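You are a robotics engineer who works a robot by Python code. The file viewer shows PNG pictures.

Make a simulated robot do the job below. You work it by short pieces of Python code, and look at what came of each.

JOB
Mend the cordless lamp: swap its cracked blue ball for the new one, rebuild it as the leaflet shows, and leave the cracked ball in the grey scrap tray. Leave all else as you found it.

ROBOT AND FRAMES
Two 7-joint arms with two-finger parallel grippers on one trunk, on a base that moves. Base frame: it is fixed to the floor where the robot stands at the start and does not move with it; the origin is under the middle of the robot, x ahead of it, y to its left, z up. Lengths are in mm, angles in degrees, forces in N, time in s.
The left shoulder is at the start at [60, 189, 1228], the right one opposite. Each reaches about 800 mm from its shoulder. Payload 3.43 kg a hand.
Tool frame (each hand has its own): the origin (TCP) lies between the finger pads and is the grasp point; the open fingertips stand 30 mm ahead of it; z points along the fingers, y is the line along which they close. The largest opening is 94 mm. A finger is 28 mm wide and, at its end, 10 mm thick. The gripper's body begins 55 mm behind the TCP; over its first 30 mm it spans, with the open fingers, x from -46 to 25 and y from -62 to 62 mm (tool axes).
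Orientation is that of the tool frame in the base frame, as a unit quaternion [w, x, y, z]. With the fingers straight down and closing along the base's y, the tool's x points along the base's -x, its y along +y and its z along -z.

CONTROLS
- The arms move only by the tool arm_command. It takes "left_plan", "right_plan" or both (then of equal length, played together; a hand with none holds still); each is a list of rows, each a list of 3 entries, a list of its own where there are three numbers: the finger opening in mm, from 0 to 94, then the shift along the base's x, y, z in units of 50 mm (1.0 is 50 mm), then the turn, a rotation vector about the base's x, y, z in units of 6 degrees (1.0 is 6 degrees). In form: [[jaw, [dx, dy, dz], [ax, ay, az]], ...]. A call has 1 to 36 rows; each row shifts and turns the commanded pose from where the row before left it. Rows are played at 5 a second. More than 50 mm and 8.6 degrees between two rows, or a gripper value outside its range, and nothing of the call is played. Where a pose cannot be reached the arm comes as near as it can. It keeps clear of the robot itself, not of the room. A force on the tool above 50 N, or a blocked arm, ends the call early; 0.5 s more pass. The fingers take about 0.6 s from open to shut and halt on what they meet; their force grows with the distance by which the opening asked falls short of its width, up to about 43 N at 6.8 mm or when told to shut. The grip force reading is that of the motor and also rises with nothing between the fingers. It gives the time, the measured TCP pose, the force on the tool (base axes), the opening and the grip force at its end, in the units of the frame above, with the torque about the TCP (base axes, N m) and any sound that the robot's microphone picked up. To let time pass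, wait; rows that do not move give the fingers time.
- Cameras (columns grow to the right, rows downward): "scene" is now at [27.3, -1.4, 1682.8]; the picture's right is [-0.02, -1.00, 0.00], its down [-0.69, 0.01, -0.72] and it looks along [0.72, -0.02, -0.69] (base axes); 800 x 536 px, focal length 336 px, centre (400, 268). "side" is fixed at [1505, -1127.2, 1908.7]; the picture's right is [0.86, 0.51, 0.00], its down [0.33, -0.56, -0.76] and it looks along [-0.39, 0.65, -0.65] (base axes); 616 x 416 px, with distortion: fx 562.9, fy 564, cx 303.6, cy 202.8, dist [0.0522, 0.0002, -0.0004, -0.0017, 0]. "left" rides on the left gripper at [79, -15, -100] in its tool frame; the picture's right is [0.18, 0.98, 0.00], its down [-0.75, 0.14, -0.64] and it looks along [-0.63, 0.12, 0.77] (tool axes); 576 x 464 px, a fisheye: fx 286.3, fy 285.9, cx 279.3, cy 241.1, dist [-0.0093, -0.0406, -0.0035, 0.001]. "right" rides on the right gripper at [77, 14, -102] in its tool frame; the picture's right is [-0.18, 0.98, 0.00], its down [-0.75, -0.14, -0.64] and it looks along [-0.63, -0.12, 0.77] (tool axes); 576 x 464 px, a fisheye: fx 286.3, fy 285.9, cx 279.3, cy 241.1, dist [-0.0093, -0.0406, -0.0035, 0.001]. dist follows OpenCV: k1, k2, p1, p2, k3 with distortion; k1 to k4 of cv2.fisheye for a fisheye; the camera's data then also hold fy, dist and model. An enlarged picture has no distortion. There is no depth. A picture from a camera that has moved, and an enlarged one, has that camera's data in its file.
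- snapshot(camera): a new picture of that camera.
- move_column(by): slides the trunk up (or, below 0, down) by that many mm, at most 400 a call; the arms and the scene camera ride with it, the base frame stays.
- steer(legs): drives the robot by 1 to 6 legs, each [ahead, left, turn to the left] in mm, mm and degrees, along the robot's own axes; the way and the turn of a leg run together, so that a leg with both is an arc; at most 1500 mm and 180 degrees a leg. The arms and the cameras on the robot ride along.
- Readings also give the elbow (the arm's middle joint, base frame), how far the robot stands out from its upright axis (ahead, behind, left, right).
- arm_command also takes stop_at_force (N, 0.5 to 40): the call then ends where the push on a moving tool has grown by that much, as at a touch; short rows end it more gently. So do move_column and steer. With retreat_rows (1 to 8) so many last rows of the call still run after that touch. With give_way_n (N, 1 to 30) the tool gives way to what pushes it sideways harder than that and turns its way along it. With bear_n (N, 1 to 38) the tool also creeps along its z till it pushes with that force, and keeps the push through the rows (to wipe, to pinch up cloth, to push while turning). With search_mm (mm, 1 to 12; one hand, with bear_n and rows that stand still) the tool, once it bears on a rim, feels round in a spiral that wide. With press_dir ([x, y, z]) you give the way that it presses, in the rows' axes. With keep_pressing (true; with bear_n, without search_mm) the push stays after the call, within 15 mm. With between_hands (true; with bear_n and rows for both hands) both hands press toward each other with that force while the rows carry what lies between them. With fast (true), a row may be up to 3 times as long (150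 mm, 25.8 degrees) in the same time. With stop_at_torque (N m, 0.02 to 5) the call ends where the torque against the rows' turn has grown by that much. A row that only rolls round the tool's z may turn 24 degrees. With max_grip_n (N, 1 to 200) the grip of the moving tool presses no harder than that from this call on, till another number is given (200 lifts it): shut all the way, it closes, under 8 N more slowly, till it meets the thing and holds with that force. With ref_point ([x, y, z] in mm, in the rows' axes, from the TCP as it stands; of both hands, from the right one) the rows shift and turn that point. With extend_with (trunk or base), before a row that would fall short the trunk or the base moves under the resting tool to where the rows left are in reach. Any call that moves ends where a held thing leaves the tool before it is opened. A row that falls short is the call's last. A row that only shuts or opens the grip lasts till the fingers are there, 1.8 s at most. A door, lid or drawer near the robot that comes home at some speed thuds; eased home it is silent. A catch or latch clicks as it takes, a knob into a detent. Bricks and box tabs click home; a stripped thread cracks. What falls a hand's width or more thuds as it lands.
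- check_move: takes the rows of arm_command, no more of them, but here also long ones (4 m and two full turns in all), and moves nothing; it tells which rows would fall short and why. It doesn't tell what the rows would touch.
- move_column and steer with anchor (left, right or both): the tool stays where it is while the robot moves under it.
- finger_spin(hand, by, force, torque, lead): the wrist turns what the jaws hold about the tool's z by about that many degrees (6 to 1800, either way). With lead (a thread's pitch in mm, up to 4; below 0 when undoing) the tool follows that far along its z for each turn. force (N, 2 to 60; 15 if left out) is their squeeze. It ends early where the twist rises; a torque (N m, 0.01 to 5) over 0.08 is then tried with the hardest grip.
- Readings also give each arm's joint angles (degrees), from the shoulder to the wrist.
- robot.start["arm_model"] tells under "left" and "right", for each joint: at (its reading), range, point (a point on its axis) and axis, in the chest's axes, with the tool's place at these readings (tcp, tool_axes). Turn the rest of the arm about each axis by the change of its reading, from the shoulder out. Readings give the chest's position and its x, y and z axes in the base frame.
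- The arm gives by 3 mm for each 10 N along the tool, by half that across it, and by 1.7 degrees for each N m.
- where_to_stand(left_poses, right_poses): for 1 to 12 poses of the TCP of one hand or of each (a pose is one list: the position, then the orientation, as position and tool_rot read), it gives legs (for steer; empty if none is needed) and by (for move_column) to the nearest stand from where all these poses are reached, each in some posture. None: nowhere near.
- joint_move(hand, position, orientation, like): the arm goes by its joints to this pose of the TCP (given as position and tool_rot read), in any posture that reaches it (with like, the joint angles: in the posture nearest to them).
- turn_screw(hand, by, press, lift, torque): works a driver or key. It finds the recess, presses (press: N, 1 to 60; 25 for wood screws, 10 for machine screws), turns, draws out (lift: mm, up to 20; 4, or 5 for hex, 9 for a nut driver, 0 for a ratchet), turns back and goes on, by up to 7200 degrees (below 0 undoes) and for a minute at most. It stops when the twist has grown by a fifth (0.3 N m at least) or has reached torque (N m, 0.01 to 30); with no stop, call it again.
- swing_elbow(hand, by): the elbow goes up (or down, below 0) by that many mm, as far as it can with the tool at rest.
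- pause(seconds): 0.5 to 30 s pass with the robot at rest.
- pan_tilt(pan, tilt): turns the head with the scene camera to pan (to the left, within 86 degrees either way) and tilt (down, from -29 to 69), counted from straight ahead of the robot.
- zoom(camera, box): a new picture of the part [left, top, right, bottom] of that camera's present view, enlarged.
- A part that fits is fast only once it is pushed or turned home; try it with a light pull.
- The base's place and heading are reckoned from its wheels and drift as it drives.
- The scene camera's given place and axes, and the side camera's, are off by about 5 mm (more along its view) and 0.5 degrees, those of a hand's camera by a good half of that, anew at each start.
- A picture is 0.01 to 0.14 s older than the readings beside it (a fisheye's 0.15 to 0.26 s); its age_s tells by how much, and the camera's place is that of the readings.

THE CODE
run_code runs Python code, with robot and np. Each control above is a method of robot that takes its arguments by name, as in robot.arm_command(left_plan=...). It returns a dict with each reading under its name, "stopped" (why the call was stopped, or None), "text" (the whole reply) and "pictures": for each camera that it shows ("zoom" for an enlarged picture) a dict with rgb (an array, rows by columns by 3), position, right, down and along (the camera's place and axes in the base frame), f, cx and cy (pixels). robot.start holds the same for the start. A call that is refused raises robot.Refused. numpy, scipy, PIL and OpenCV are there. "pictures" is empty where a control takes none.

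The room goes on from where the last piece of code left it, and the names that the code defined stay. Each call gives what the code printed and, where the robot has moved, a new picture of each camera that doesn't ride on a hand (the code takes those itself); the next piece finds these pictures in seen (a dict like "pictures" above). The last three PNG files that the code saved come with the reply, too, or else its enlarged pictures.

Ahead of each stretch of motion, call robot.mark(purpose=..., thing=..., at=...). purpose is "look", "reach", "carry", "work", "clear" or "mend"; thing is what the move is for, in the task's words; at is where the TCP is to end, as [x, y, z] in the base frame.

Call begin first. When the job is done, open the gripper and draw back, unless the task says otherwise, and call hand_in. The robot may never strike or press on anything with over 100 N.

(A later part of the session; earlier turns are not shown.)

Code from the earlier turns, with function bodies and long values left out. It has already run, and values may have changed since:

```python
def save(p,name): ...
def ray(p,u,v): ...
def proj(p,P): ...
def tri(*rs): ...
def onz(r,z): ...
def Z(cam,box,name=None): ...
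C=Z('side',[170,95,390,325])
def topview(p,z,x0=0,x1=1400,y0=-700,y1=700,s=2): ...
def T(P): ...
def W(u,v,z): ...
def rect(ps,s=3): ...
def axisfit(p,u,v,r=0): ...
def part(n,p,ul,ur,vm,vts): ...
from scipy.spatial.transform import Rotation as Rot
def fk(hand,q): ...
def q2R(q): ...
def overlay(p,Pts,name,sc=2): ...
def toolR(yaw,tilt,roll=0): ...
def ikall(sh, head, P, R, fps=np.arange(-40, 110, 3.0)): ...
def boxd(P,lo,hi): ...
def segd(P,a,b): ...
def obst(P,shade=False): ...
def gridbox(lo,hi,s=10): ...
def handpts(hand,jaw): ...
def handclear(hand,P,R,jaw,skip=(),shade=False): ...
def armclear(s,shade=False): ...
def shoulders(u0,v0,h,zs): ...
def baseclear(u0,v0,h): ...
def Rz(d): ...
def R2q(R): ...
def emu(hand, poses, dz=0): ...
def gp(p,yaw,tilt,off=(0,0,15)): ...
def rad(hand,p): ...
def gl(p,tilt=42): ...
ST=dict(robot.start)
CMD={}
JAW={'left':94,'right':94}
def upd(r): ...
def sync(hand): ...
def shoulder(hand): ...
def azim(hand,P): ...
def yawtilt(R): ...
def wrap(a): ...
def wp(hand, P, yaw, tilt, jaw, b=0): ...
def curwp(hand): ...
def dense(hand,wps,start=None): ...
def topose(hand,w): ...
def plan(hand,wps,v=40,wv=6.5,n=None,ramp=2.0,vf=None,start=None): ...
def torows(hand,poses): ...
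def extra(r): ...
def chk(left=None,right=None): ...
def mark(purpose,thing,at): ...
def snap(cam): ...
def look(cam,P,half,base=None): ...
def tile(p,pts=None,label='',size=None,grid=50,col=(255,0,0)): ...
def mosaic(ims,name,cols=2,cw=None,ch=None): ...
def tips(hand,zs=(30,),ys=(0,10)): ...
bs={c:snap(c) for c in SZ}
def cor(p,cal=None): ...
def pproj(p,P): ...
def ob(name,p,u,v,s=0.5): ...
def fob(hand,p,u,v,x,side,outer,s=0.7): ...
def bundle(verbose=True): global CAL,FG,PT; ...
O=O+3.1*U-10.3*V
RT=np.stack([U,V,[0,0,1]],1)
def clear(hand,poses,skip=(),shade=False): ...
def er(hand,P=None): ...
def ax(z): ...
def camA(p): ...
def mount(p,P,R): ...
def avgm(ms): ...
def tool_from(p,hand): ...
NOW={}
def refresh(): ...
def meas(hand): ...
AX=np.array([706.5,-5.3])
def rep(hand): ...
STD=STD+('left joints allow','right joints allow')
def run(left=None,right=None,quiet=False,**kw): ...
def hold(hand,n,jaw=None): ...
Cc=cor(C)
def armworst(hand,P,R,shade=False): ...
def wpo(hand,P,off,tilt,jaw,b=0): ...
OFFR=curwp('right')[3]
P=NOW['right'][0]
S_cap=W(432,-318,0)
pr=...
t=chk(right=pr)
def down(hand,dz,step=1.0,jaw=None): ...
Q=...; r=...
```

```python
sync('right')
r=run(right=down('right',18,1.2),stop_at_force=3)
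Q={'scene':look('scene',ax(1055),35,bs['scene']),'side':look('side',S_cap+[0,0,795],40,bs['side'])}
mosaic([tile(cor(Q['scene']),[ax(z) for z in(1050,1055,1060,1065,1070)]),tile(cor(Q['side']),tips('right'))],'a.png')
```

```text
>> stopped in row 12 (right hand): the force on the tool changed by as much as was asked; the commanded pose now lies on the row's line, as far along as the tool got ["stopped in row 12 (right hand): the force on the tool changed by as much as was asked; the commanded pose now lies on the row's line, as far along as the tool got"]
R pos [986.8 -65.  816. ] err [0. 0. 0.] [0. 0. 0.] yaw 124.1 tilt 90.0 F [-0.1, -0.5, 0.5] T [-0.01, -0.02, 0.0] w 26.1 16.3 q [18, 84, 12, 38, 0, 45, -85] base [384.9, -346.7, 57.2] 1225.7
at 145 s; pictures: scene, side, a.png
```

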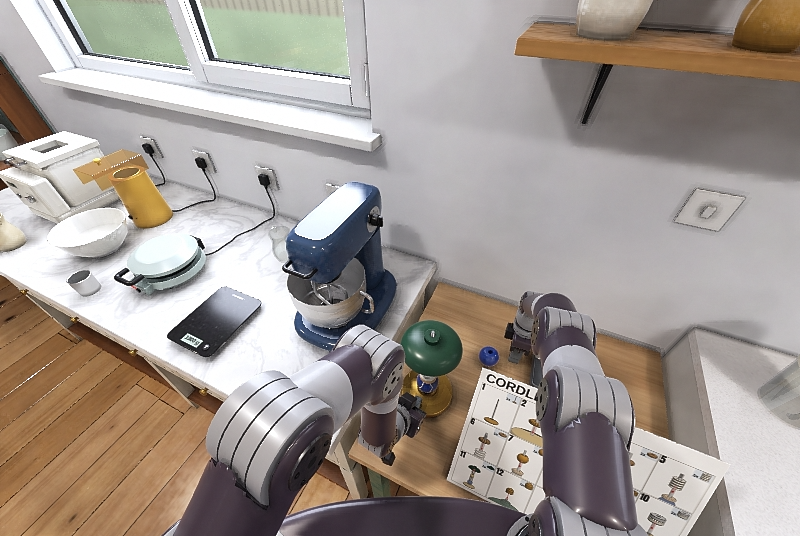

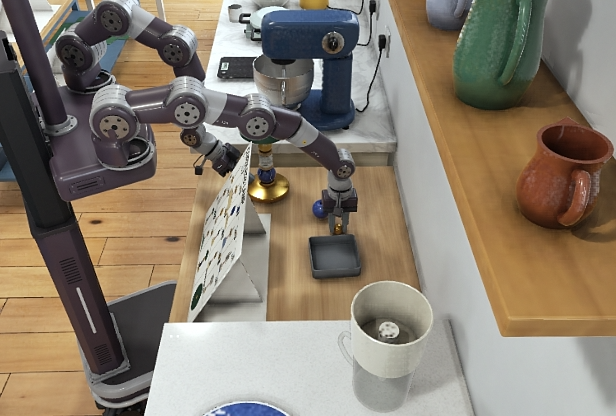

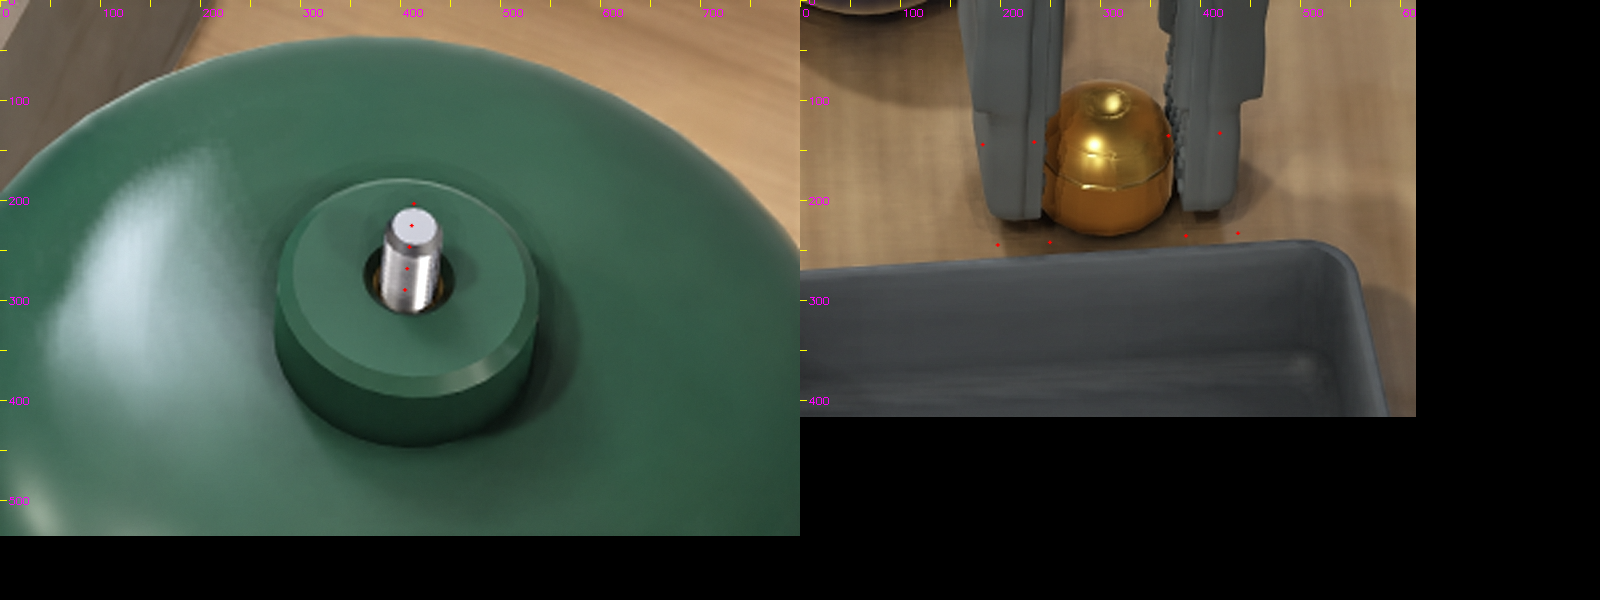

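```python
PARK={}; SEAT={}
PARK['cap']=(NOW['right'][0].copy(),NOW['right'][1].copy())
def near(*Ps,v0=8,k=0.55): return lambda p: v0+k*min(np.linalg.norm(p[:3]-np.array(P_)) for P_ in Ps)
P=NOW['right'][0].copy()
mark('clear','cap nut',P+[0,0,100])
r=run(right=hold('right',2,42),quiet=True)
mark('reach','shade',ax(1073))
pr=plan('right',[wpo('right',P+[0,0,115],85,90,44,70),wpo('right',W(335,-235,1120),85,90,50,70),wpo('right',ax(1135),85,90,50,35),wpo('right',ax(1073),85,90,50)],v=38,vf=near(P,ax(1073)))
t=chk(right=pr); print(len(pr),t,clear('right',pr[-10:],shade=True))
if 'every row' in t:
    r=run(right=pr)
    Q={c:look(c,ax(1050),45,bs[c]) for c in('scene','side','right')}
    mosaic([tile(cor(Q[c]),np.vstack([tips('right'),ax(1065),ax(1053)])) for c in Q],'a.png')
```

```text
19 every row is in reach [(85.8, 'shade'), (67.7, 'shade'), (55.8, 'shade'), (53.5, 'shade'), (50.9, 'rod'), (40.2, 'rod'), (23.6, 'rod'), (14.2, 'shade'), (3.4, 'shade'), (0.0, 'shade')]
R pos [ 707.1   -6.4 1073.2] err [ 0.6 -1.1  0.2] [ 0.2 -0.1  0. ] yaw 157.3 tilt 90.0 F [-0.2, 0.0, -0.4] T [-0.03, 0.02, 0.01] w 49.8 0.0 q [-14, 22, 27, 87, 0, 43, -85] base [384.9, -346.6, 57.2] 1225.0
at 151 s; pictures: scene, side, a.png
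```

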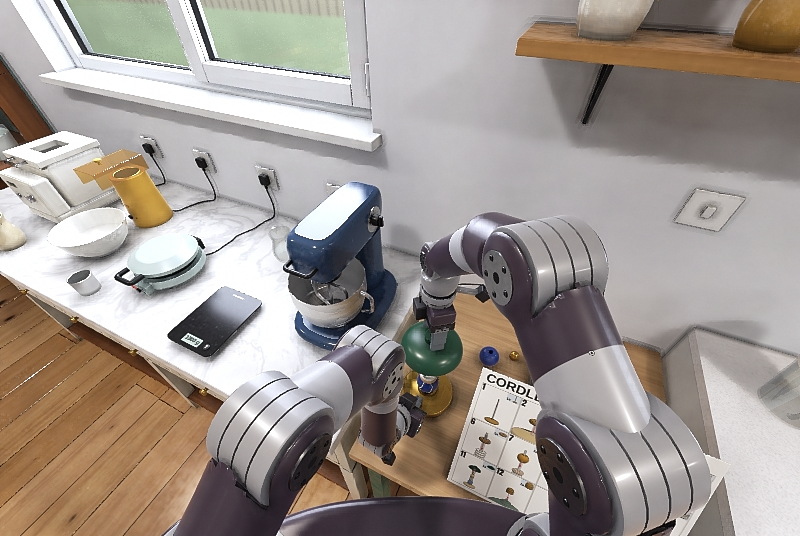

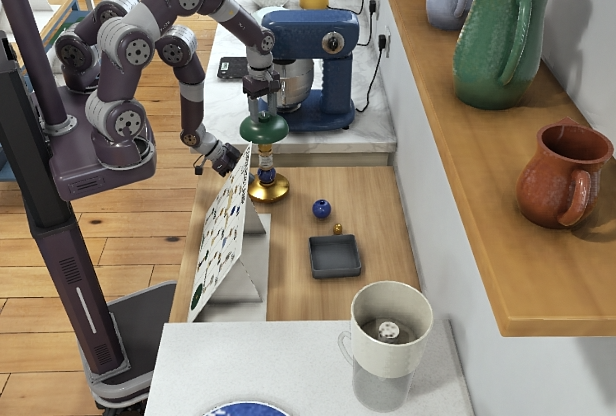

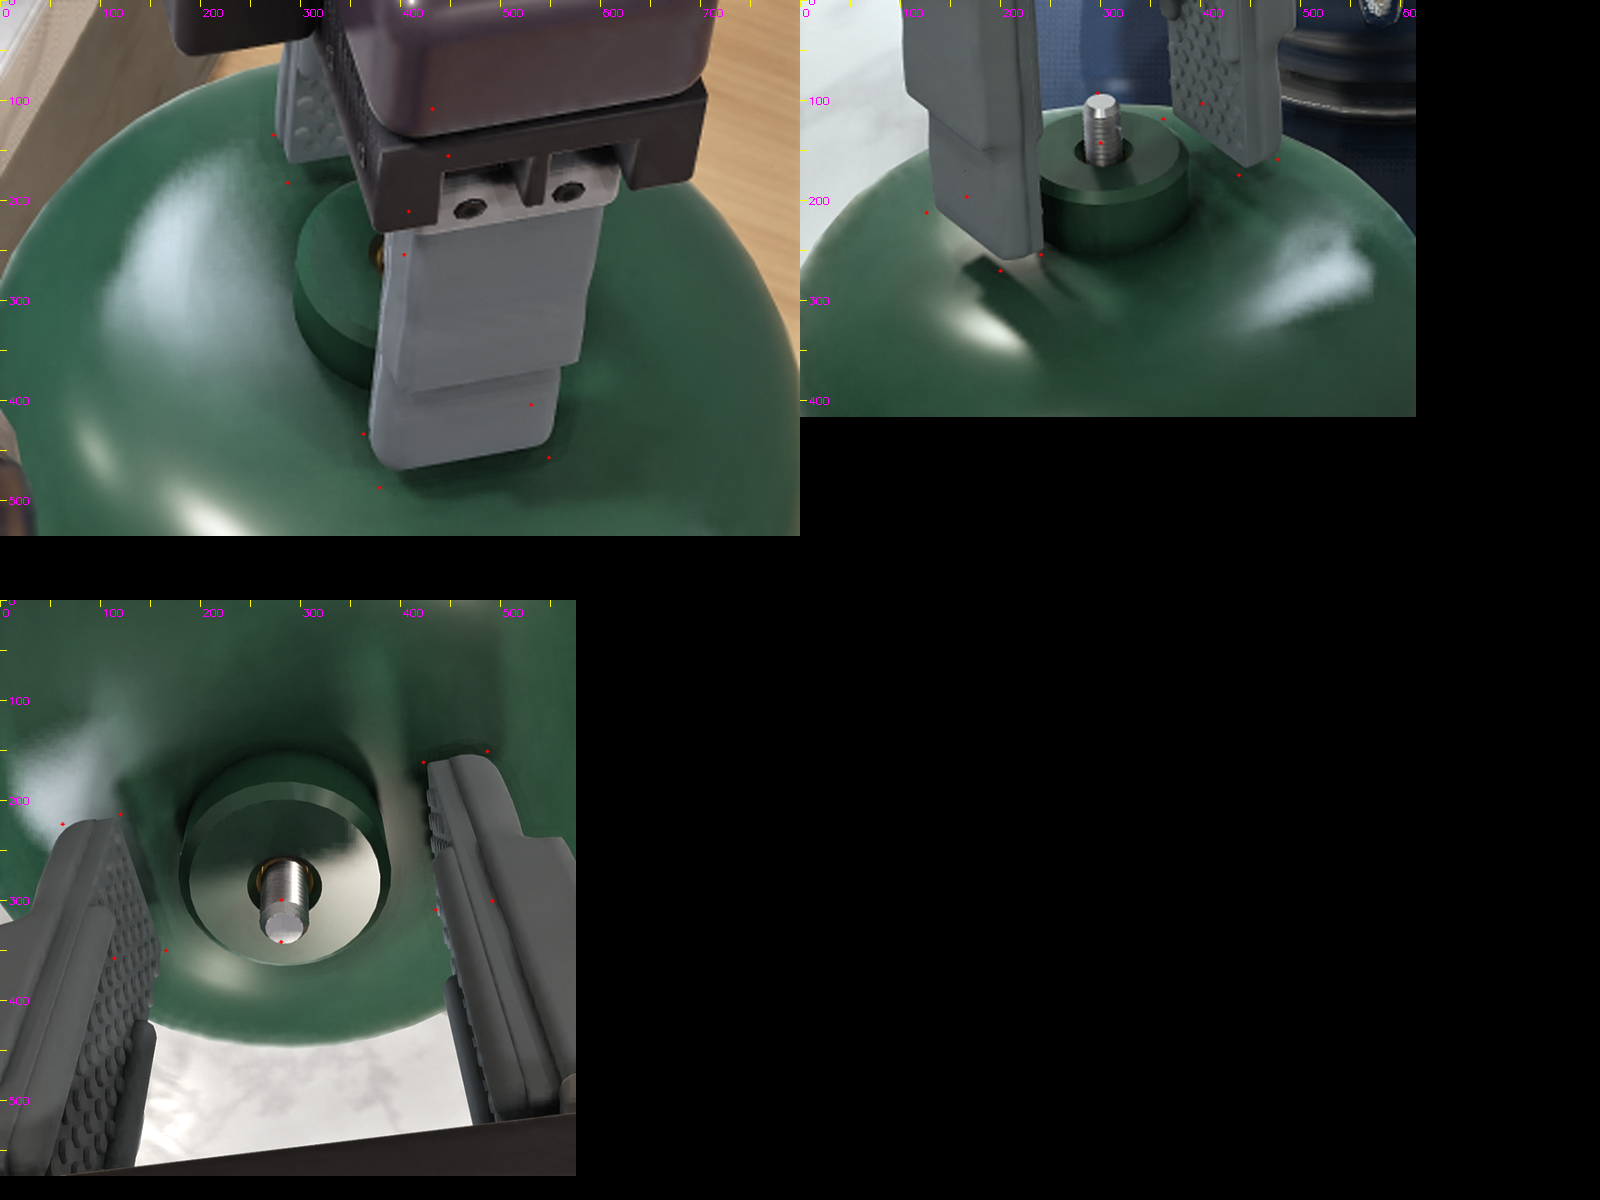

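```python
QS=Q
sync('right')
def grip(hand,force,dz=0,n=1,**kw):
    P,R=CMD[hand]; rows=([(P-[0,0,dz],R,JAW[hand])] if dz else [])+[(P-[0,0,dz],R,0)]*n
    return run(**{hand:rows},max_grip_n=force,**kw)
r=grip('right',25,dz=2.2,n=2)
SEAT['shade']=(NOW['right'][0].copy(),NOW['right'][1].copy())
S_sh=W(405,-592,0); P=CMD['right'][0].copy()
pr=plan('right',[wpo('right',[P[0],P[1],1175],85,90,0,30),wpo('right',W(300,-300,1165),85,90,0,80),wpo('right',W(385,-560,1080),85,90,0,90),wpo('right',S_sh+[0,0,950],85,90,0,50),wpo('right',S_sh+[0,0,872],85,90,0)],v=36,vf=near(P,S_sh+[0,0,872],k=0.3))
t=chk(right=pr); print(len(pr),t); print([armworst('right',p[0],p[1]) for p in pr[::3]])
def shadeclear(P):
    c=RT.T@(P-O); a=np.linspace(0,2*np.pi,36); pts=np.stack([c[0]+72*np.cos(a),c[1]+72*np.sin(a),np.full(36,c[2]-70)],1); d=obst(pts); d={k:round(float(v.min())) for k,v in d.items()}; k=min(d,key=d.get); return d[k],k
print([shadeclear(p[0]) for p in pr])
```

```text
R pos [ 708.5   -6.2 1071.9] err [1.4 0.2 0.9] [-0.  -0.1 -0. ] yaw 157.3 tilt 90.1 F [0.1, 0.7, 1.2] T [0.02, -0.02, 0.02] w 36.5 25.5 q [-14, 22, 27, 87, 0, 43, -85] base [384.9, -346.6, 57.2] 1225.1
28 every row is in reach
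[((167.5, 'rod'), 167.5), ((203.8, 'mixer'), 203.8), None, None, None, ((253.8, 'wall'), 253.8), None, ((184.6, 'leaflet'), 184.6), ((131.2, 'leaflet'), 139.3), ((105.8, 'leaflet'), 120.7)]
[(57, 'leaflet'), (56, 'leaflet'), (53, 'leaflet'), (51, 'leaflet'), (55, 'leaflet'), (63, 'rod'), (38, 'rod'), (32, 'rod'), (47, 'leaflet'), (47, 'leaflet'), (48, 'leaflet'), (50, 'leaflet'), (54, 'leaflet'), (60, 'leaflet'), (69, 'leaflet'), (80, 'leaflet'), (92, 'leaflet'), (106, 'leaflet'), (123, 'leaflet'), (139, 'strut'), (118, 'tray'), (85, 'tray'), (56, 'tray'), (35, 'tray'), (24, 'tray'), (22, 'tray'), (19, 'table'), (16, 'table')]
at 152 s; pictures: scene, side
```

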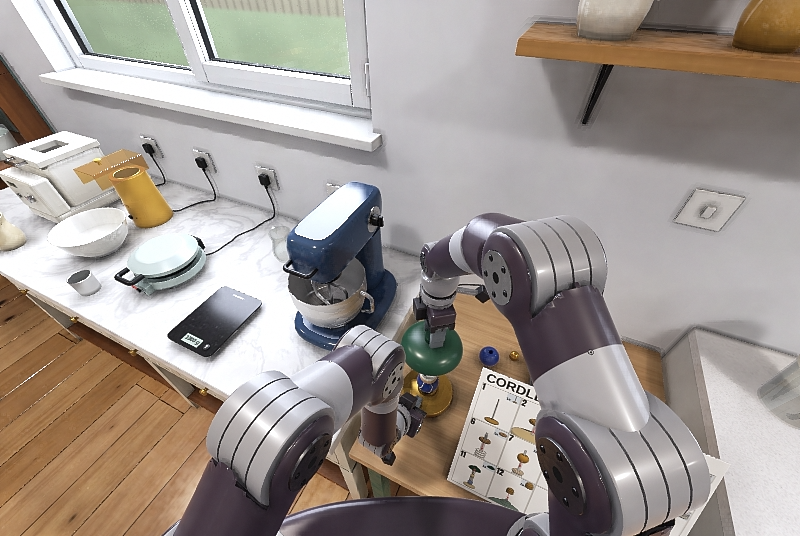

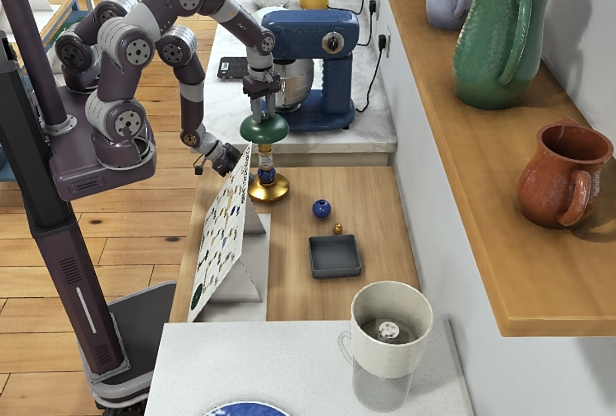

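```python
pr=plan('right',[wpo('right',[P[0],P[1],1168],85,90,0,25),wpo('right',W(295,-290,1158),85,90,0,80),wpo('right',W(375,-545,1070),85,90,0,90),wpo('right',S_sh+[0,0,950],85,90,0,50),wpo('right',S_sh+[0,0,868],85,90,0)],v=36,vf=near(P,S_sh+[0,0,868],k=0.3))
t=chk(right=pr); print(len(pr),t,[shadeclear(p[0])[0] for p in pr])
if 'every row' in t:
    mark('carry','shade',S_sh+[0,0,858])
    r=run(right=pr)
    Q={'side':look('side',S_sh+[0,0,815],110,bs['side']),'lamp':look('side',ax(1005),75,bs['side']),'lampS':look('scene',ax(1005),65,bs['scene'])}
    mosaic([tile(cor(Q[c]),[ax(z) for z in range(950,1075,10)]) for c in Q],'a.png')
```

```text
28 every row is in reach [57, 56, 53, 51, 54, 59, 32, 26, 40, 39, 39, 42, 47, 55, 65, 76, 89, 105, 123, 132, 108, 77, 50, 31, 23, 22, 15, 12]
R pos [1113.8 -311.3  869.6] err [2.  1.2 1.6] [0.1 0.3 0.2] yaw 94.6 tilt 89.9 F [-0.8, -0.7, -2.3] T [0.01, 0.01, 0.01] w 36.5 26.0 q [48, 87, -1, 47, 0, 47, -85] base [384.9, -346.6, 57.2] 1246.9
at 158 s; pictures: scene, side, a.png
```

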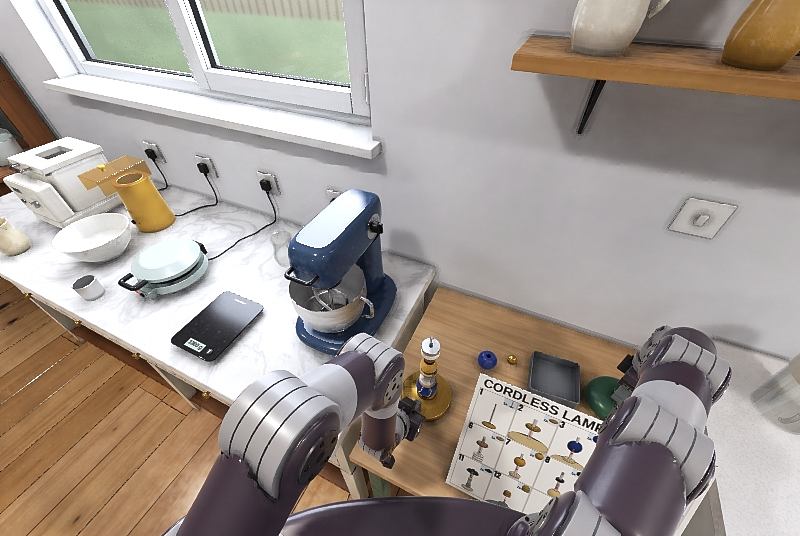

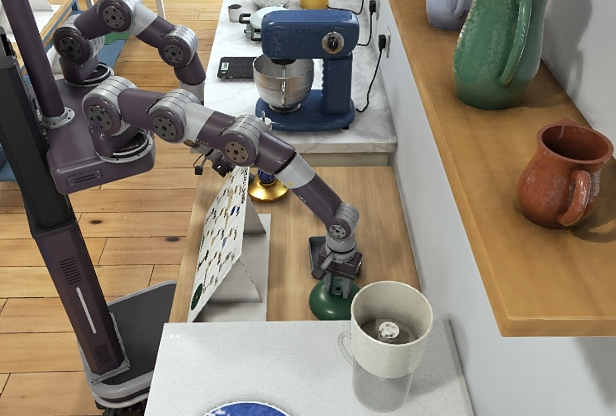

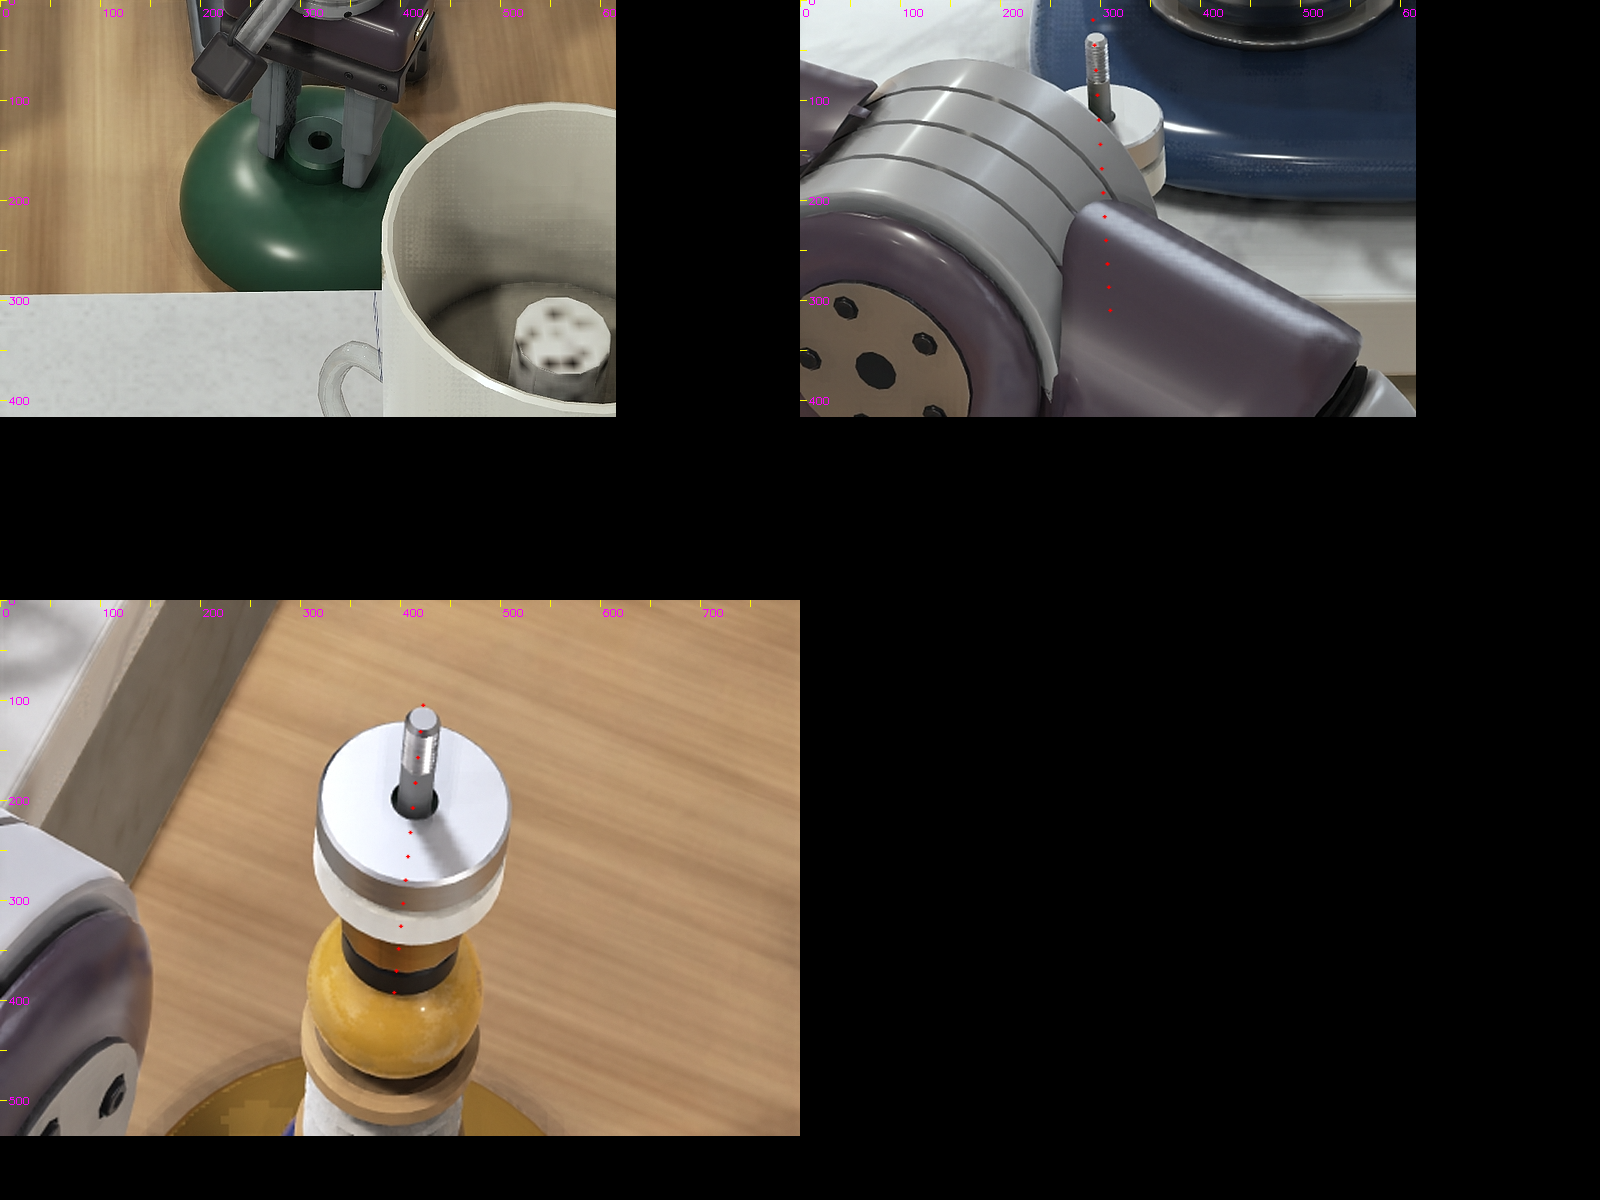

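```python
rep('left')
sync('right')
r=run(right=down('right',8,2.7)+[(p[0]-[0,0,8],p[1],p[2]) for p in down('right',20,1.4)],stop_at_force=4)
ps=cor(Q['lampS'])
def axisfit(p,u,v,r=0):
    o,d=ray(p,u,v); dh=np.linalg.norm(d[:2]); t=((AX-o[:2])@d[:2]/dh-r)/dh
    X=o+d*t; depth=(X-o)@p['along']; return round(float(X[2]),1),depth/p['f']
part('led',ps,316,511,203,[286,312,344])
part('nut',ps,341,460,330,[371,395])
part('amber',ps,307,483,390,[])
print(axisfit(ps,422,119))
```

```text
L pos [645.2 -31.9 828.2] err [ 0.1 -2.1 -9.4] [ 0.2 -0.3 -0.1] yaw 23.6 tilt 44.8 F [-2.8, -1.3, 12.7] T [0.04, -0.08, 0.01] w 0.0 33.2 q [-34, 56, 54, 76, 0, -52, 0] base [384.9, -346.6, 57.2] 1246.9
  >> stopped in row 14 (right hand): the force on the tool changed by as much as was asked; the commanded pose now lies on the row's line, as far along as the tool got ["stopped in row 14 (right hand): the force on the tool changed by as much as was asked; the commanded pose now lies on the row's line, as far along as the tool got"]
R pos [1113.8 -311.5  851.9] err [0. 0. 0.] [0. 0. 0.] yaw 94.6 tilt 89.9 F [-0.7, 0.6, -3.3] T [0.0, -0.05, -0.02] w 36.4 25.6 q [48, 91, -2, 43, 0, 48, -85] base [384.9, -346.6, 57.2] 1246.8
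led dia 44.0 zc 1031.9 [1033.0, 1022.5, 1009.3]
nut dia 28.2 zc 978.2 [983.7, 973.2]
amber dia 42.6 zc 951.1 []
(1064.7, np.float64(0.21896288183436474))
at 162 s; pictures: scene, side
```

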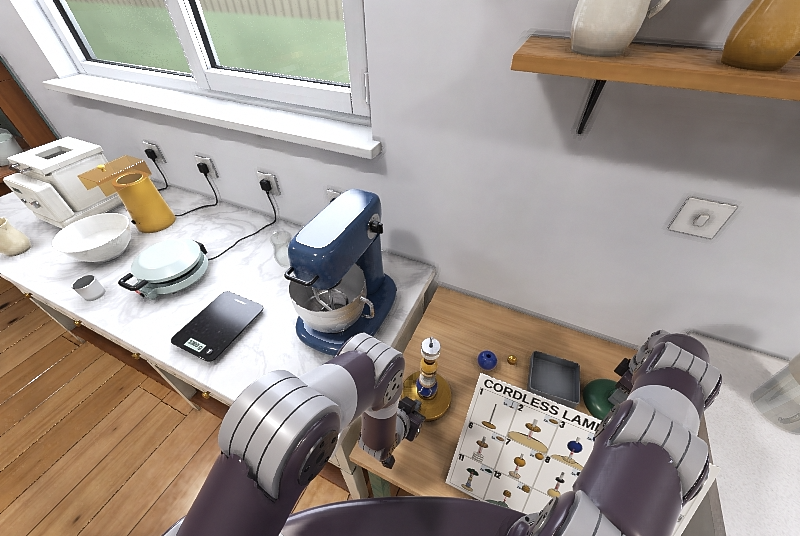

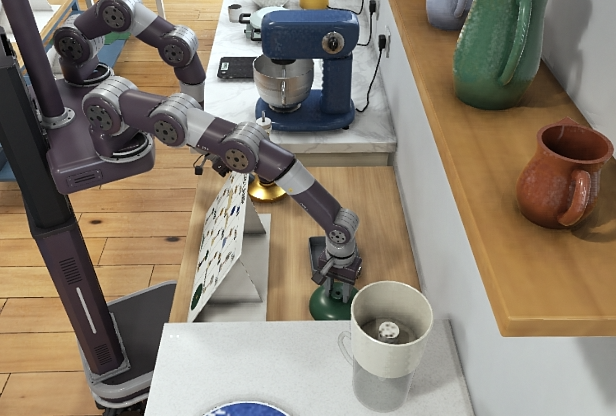

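```python
PARK['shade']=(NOW['right'][0]-[0,0,0.7],NOW['right'][1].copy())
P=NOW['right'][0].copy()
mark('clear','shade',P+[0,0,100])
r=run(right=down('right',0.7)+down('right',0.7,jaw=52)*2,quiet=True)
mark('reach','light puck',ax(1045))
pr=plan('right',[wpo('right',P+[0,0,90],85,90,54,60),wpo('right',W(350,-440,1080),85,90,58,90),wpo('right',W(285,-230,1130),85,90,58,60),wpo('right',ax(1125),85,90,58,35),wpo('right',ax(1045),85,90,58)],v=40,vf=near(P,ax(1045)))
t=chk(right=pr); print(len(pr),t,[c[0] for c in clear('right',pr)])
if 'every row' in t:
    r=run(right=pr)
    Q={c:look(c,ax(1020),55,bs[c]) for c in('side','right')}
    mosaic([tile(cor(Q[c]),np.vstack([tips('right'),ax(1065),ax(1033)])) for c in Q],'a.png')
```

```text
23 every row is in reach [42.5, 53.2, 73.0, 95.0, 118.0, 126.7, 121.4, 117.4, 115.8, 105.0, 94.9, 86.8, 78.7, 72.2, 67.0, 63.4, 63.6, 44.8, 28.4, 23.3, 23.3, 23.3, 23.3]
R pos [ 706.    -4.9 1044.6] err [-0.5  0.4 -0.4] [ 0.1  0.  -0.2] yaw 157.3 tilt 89.9 F [-0.8, -0.4, 0.4] T [-0.02, -0.02, -0.01] w 57.2 0.1 q [-15, 35, 15, 96, 0, 34, -85] base [384.9, -346.6, 57.2] 1248.3
at 168 s; pictures: scene, side, a.png
```

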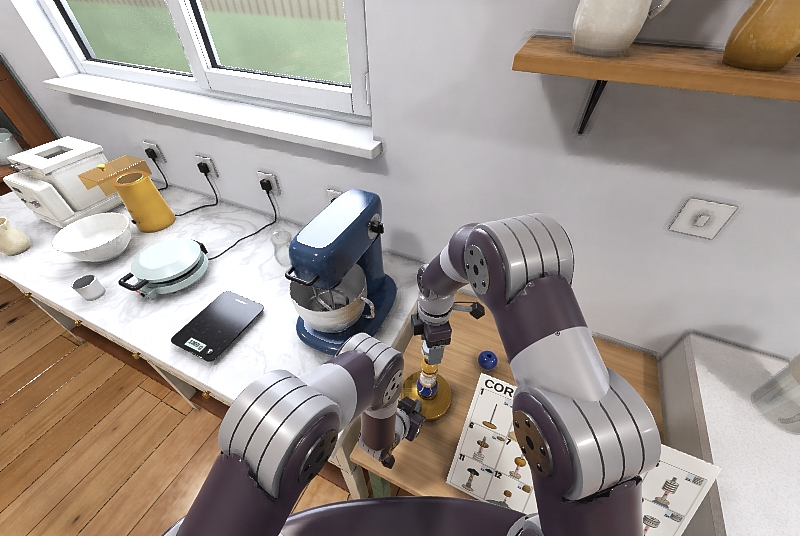

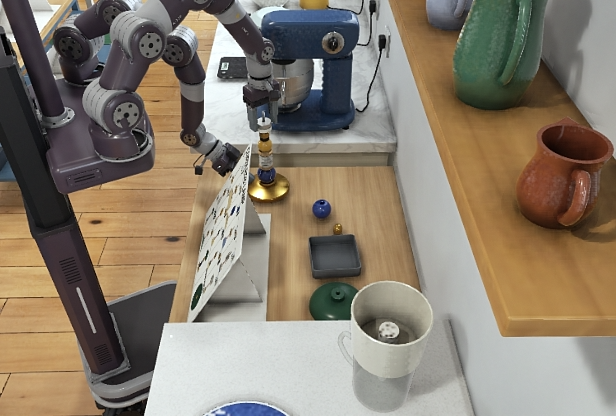

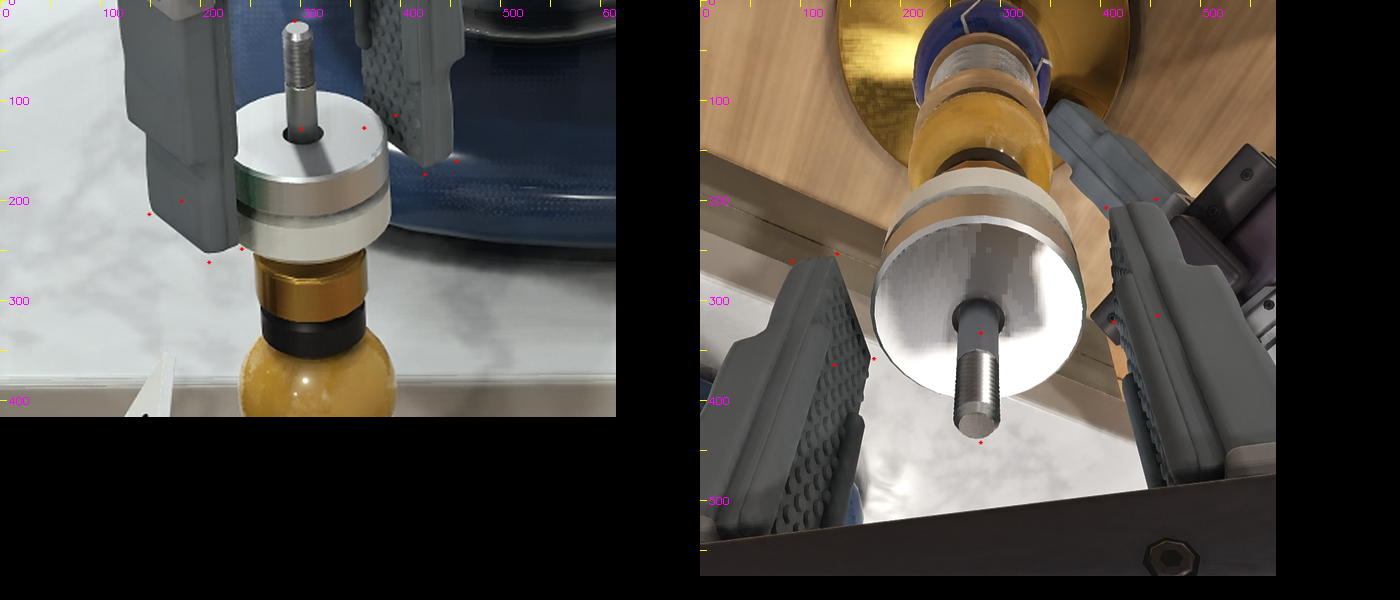

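```python
QL=Q
sync('right')
r=grip('right',15,n=2)
SEAT['led']=(NOW['right'][0].copy(),NOW['right'][1].copy())
S_led=W(378,-140,0); P=CMD['right'][0].copy()
zt_=1044.6-(1007-784)
pr=plan('right',[wpo('right',[P[0],P[1],1135],85,90,0,22),wpo('right',W(335,-140,1120),85,90,0,60),wpo('right',S_led+[0,0,980],85,90,0,70),wpo('right',S_led+[0,0,zt_+7],85,90,0)],v=36,vf=near(P,S_led+[0,0,zt_+7],k=0.35))
t=chk(right=pr); print(len(pr),t,[c[0] for c in clear('right',pr)]); print([armworst('right',p[0],p[1]) for p in pr[-6:]])
if 'every row' in t:
    mark('carry','light puck',S_led+[0,0,zt_])
    r=run(right=pr); sync('right')
    r=run(right=down('right',16,1.3),stop_at_force=3)
    Q={'side':look('side',S_led+[0,0,795],50,bs['side']),'lampS':look('scene',ax(1005),65,bs['scene']),'lampL':look('left',ax(950),100,bs['left'])}
    mosaic([tile(cor(Q[c]),[ax(z) for z in range(950,1075,10)]) for c in Q],'a.png')
```

```text
R pos [ 704.7   -5.8 1043.7] err [-1.3 -0.8 -0.9] [-0.  0.  0.] yaw 157.4 tilt 89.9 F [-0.5, -0.9, 0.2] T [0.03, -0.03, 0.01] w 44.6 12.2 q [-15, 35, 15, 96, 0, 34, -85] base [384.9, -346.7, 57.2] 1248.3
19 every row is in reach [-0.8, -0.8, -0.8, 0.2, 28.5, 36.4, 55.7, 79.5, 92.7, 80.4, 79.6, 85.6, 89.2, 90.2, 64.3, 43.8, 29.3, 19.9, 16.6]
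[((97.4, 'rod'), 100.7), ((80.2, 'rod'), 84.2), ((69.1, 'rod'), 73.7), ((62.5, 'rod'), 66.6), ((58.3, 'rod'), 62.8), ((56.9, 'rod'), 61.4)]
  >> None ['heard: pop']
R pos [849.5  56.2 829.1] err [ 0.1 -0.3  0.5] [-0.1 -0.2 -0. ] yaw 144.5 tilt 90.2 F [0.8, -0.1, -1.2] T [0.0, 0.0, 0.01] w 44.6 12.0 q [-2, 90, 4, 42, 0, 44, -85] base [384.9, -346.7, 57.2] 1247.8
  >> stopped in row 9 (right hand): the force on the tool changed by as much as was asked; the commanded pose now lies on the row's line, as far along as the tool got ["stopped in row 9 (right hand): the force on the tool changed by as much as was asked; the commanded pose now lies on the row's line, as far along as the tool got"]
R pos [849.8  55.5 821.2] err [0. 0. 0.] [0. 0. 0.] yaw 144.4 tilt 90.3 F [0.9, 0.0, -0.8] T [0.02, 0.01, 0.0] w 44.6 12.5 q [-2, 92, 4, 40, 0, 45, -85] base [384.9, -346.6, 57.2] 1247.7
at 176 s; pictures: scene, side, a.png
```

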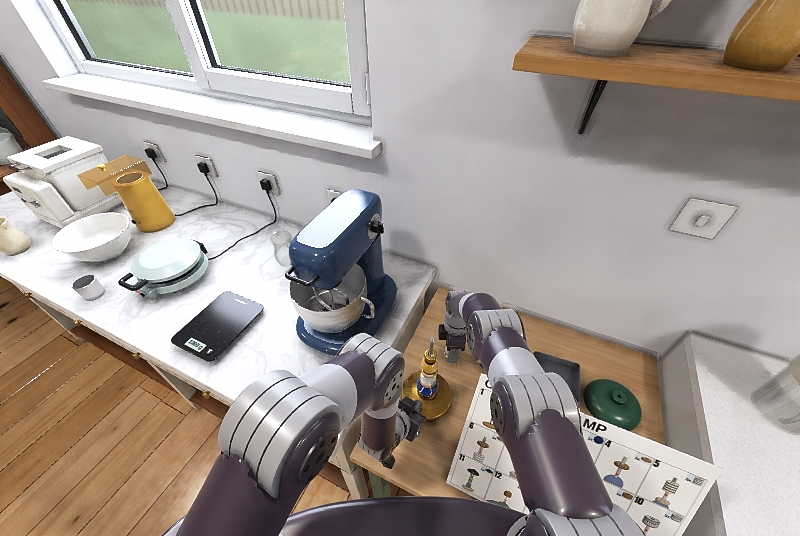

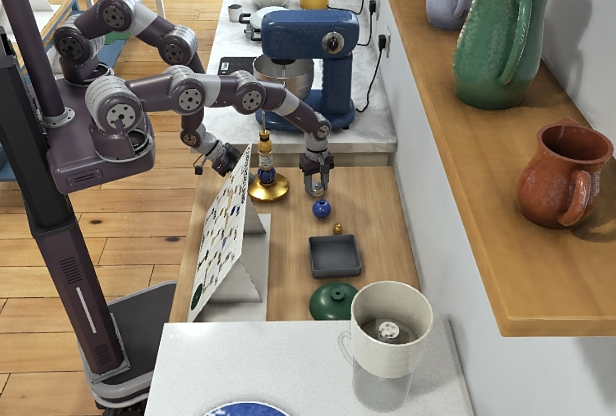

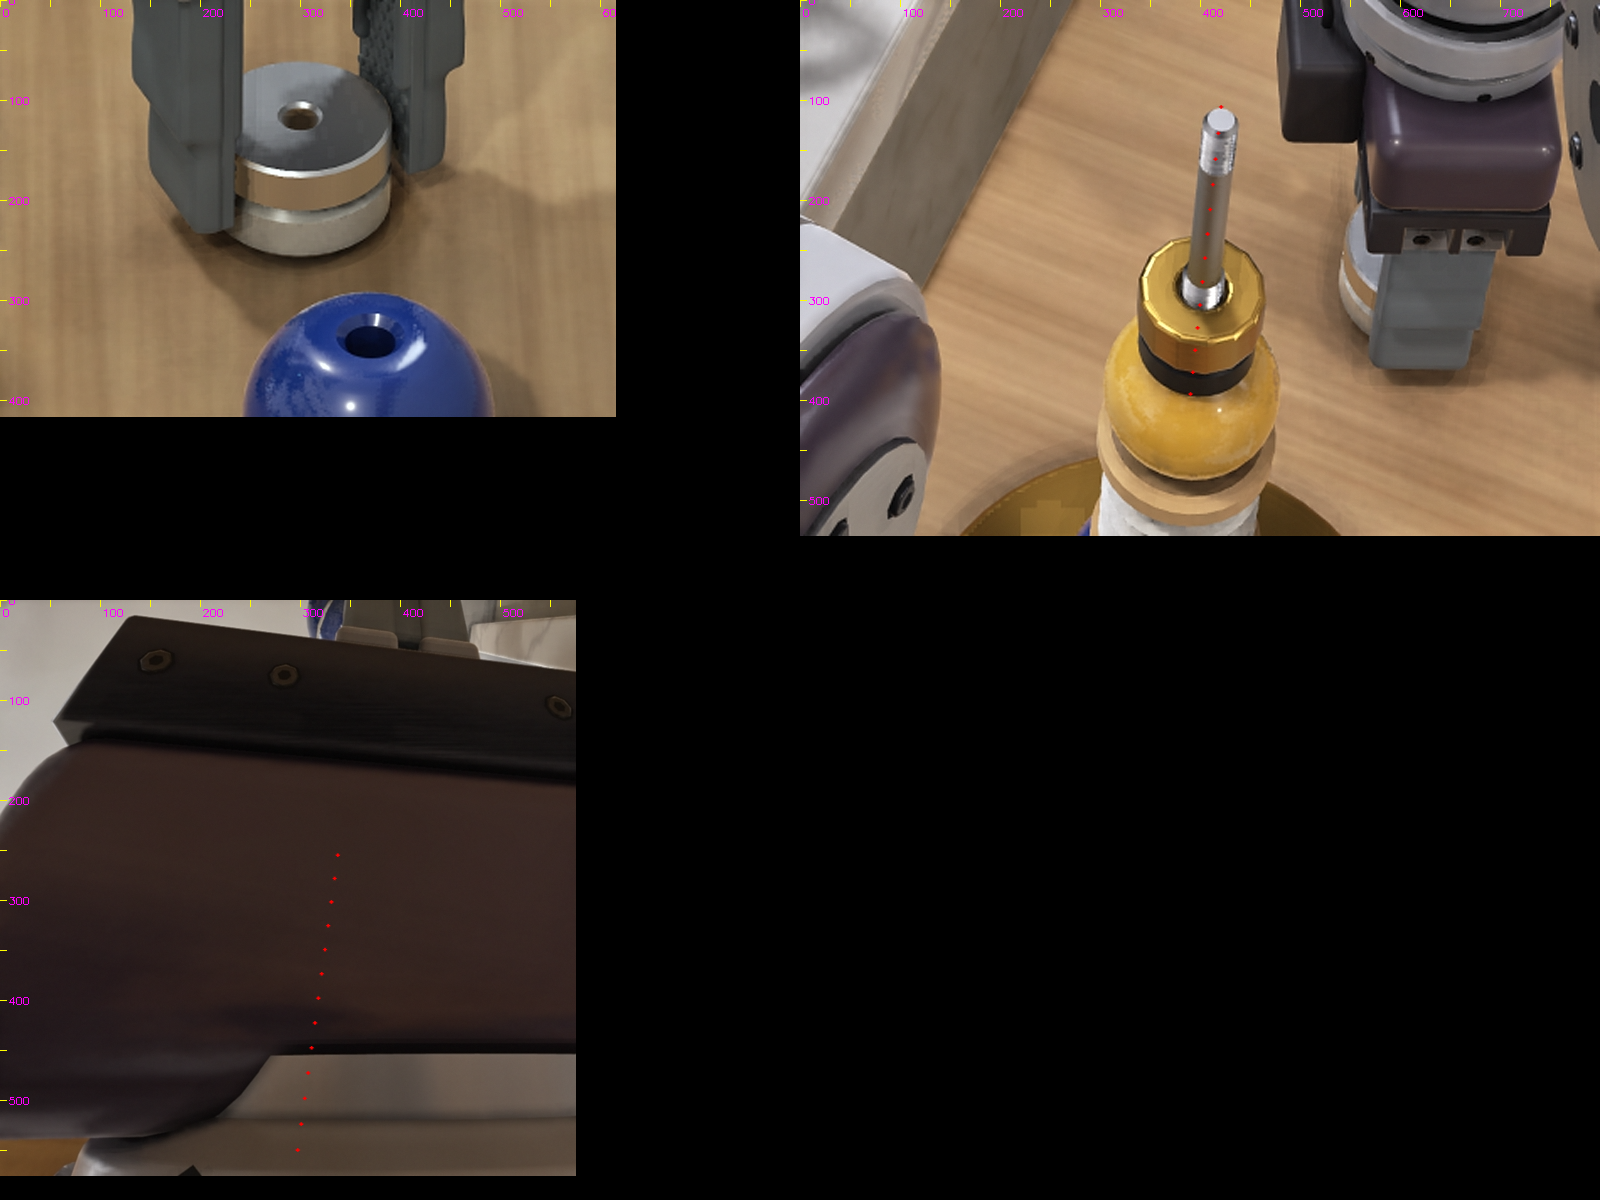

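```python
ps=cor(Q['lampS']); part('nut',ps,338,465,290,[341,372]); print('thread top',axisfit(ps,406,277), 'ring',axisfit(ps,397,395,13.2))
def blend(hand,a=0.35,az=None):
    P,R=CMD[hand]; Pn,Rn=NOW[hand]; d=(Pn-P)*a
    if az is not None: d[2]=(Pn-P)[2]*az
    CMD[hand]=(P+d,Rot.from_rotvec(a*Rot.from_matrix(Rn@R.T).as_rotvec()).as_matrix()@R)
def run(left=None,right=None,quiet=False,a=0.35,**kw):
    pl={h_:p for h_,p in(('left',left),('right',right)) if p}
    n=max(len(p) for p in pl.values())
    pl={h_:list(p)+[p[-1]]*(n-len(p)) for h_,p in pl.items()}
    for i in range(0,n,36):
        r=robot.arm_command(**{h_+'_plan':torows(h_,p[i:i+36]) for h_,p in pl.items()},**kw); upd(r)
        ls=[l for l in r['text'].split('\n') if not l.startswith(STD) and l.strip()]
        if ls: print('  >>',[l[:110] if 'changed by as much' in l else l for l in ls])
        for h_,p in pl.items():
            e=p[i:i+36][-1]; JAW[h_]=e[2]; CMD[h_]=(e[0].copy(),e[1].copy())
        if r['stopped']: break
    refresh()
    for h_ in pl:
        if not quiet: rep(h_)
        big=np.linalg.norm((NOW[h_][0]-CMD[h_][0])[:2])>4
        if big: print('  !! xy error large'); sync(h_)
        else: blend(h_,a,1 if r['stopped'] else None)
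    return r
PARK['led']=(NOW['right'][0]-[0,0,0.5],NOW['right'][1].copy())
P=CMD['right'][0].copy()
mark('clear','light puck',P+[0,0,100])
r=run(right=down('right',0.5)+down('right',0.5,jaw=58)*2,quiet=True)
AXR=np.array([707.0,-5.8])
def axr(z): return np.array([*AXR,z])
mark('reach','brass nut',axr(1015))
pr=plan('right',[wpo('right',P+[0,0,130],80,90,56,70),wpo('right',W(325,-140,1120),35,90,44,60),wpo('right',axr(1128),5,90,40,30),wpo('right',axr(1015.5),0,90,40)],v=40,vf=near(P,axr(1015)))
t=chk(right=pr); print(len(pr),t,[c[0] for c in clear('right',pr)])
if 'every row' in t:
    r=run(right=pr)
    Q={c:look(c,ax(1010),60,bs[c]) for c in('side','right','scene')}
    mosaic([tile(cor(Q[c]),np.vstack([tips('right'),ax(1065),ax(998)])) for c in Q],'a.png')
```

```text
nut dia 29.6 zc 996.2 [998.6, 985.3]
thread top (1001.9, np.float64(0.23160491746148254)) ring (972.2, np.float64(0.23486727088615092))
20 every row is in reach [11.7, 22.3, 41.9, 65.7, 87.3, 82.3, 76.2, 72.3, 75.8, 75.4, 64.3, 51.0, 37.3, 28.1, 25.6, 14.8, 14.7, 14.7, 8.2, 5.2]
R pos [ 706.2   -5.6 1014.6] err [-0.8  0.2 -0.9] [-0.3  0.   0.3] yaw 72.4 tilt 90.3 F [0.3, 0.1, -0.3] T [0.03, 0.02, 0.0] w 41.1 0.1 q [-15, 36, 21, 92, 0, 31, 0] base [384.9, -346.6, 57.2] 1247.8
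at 182 s; pictures: scene, side, a.png
```

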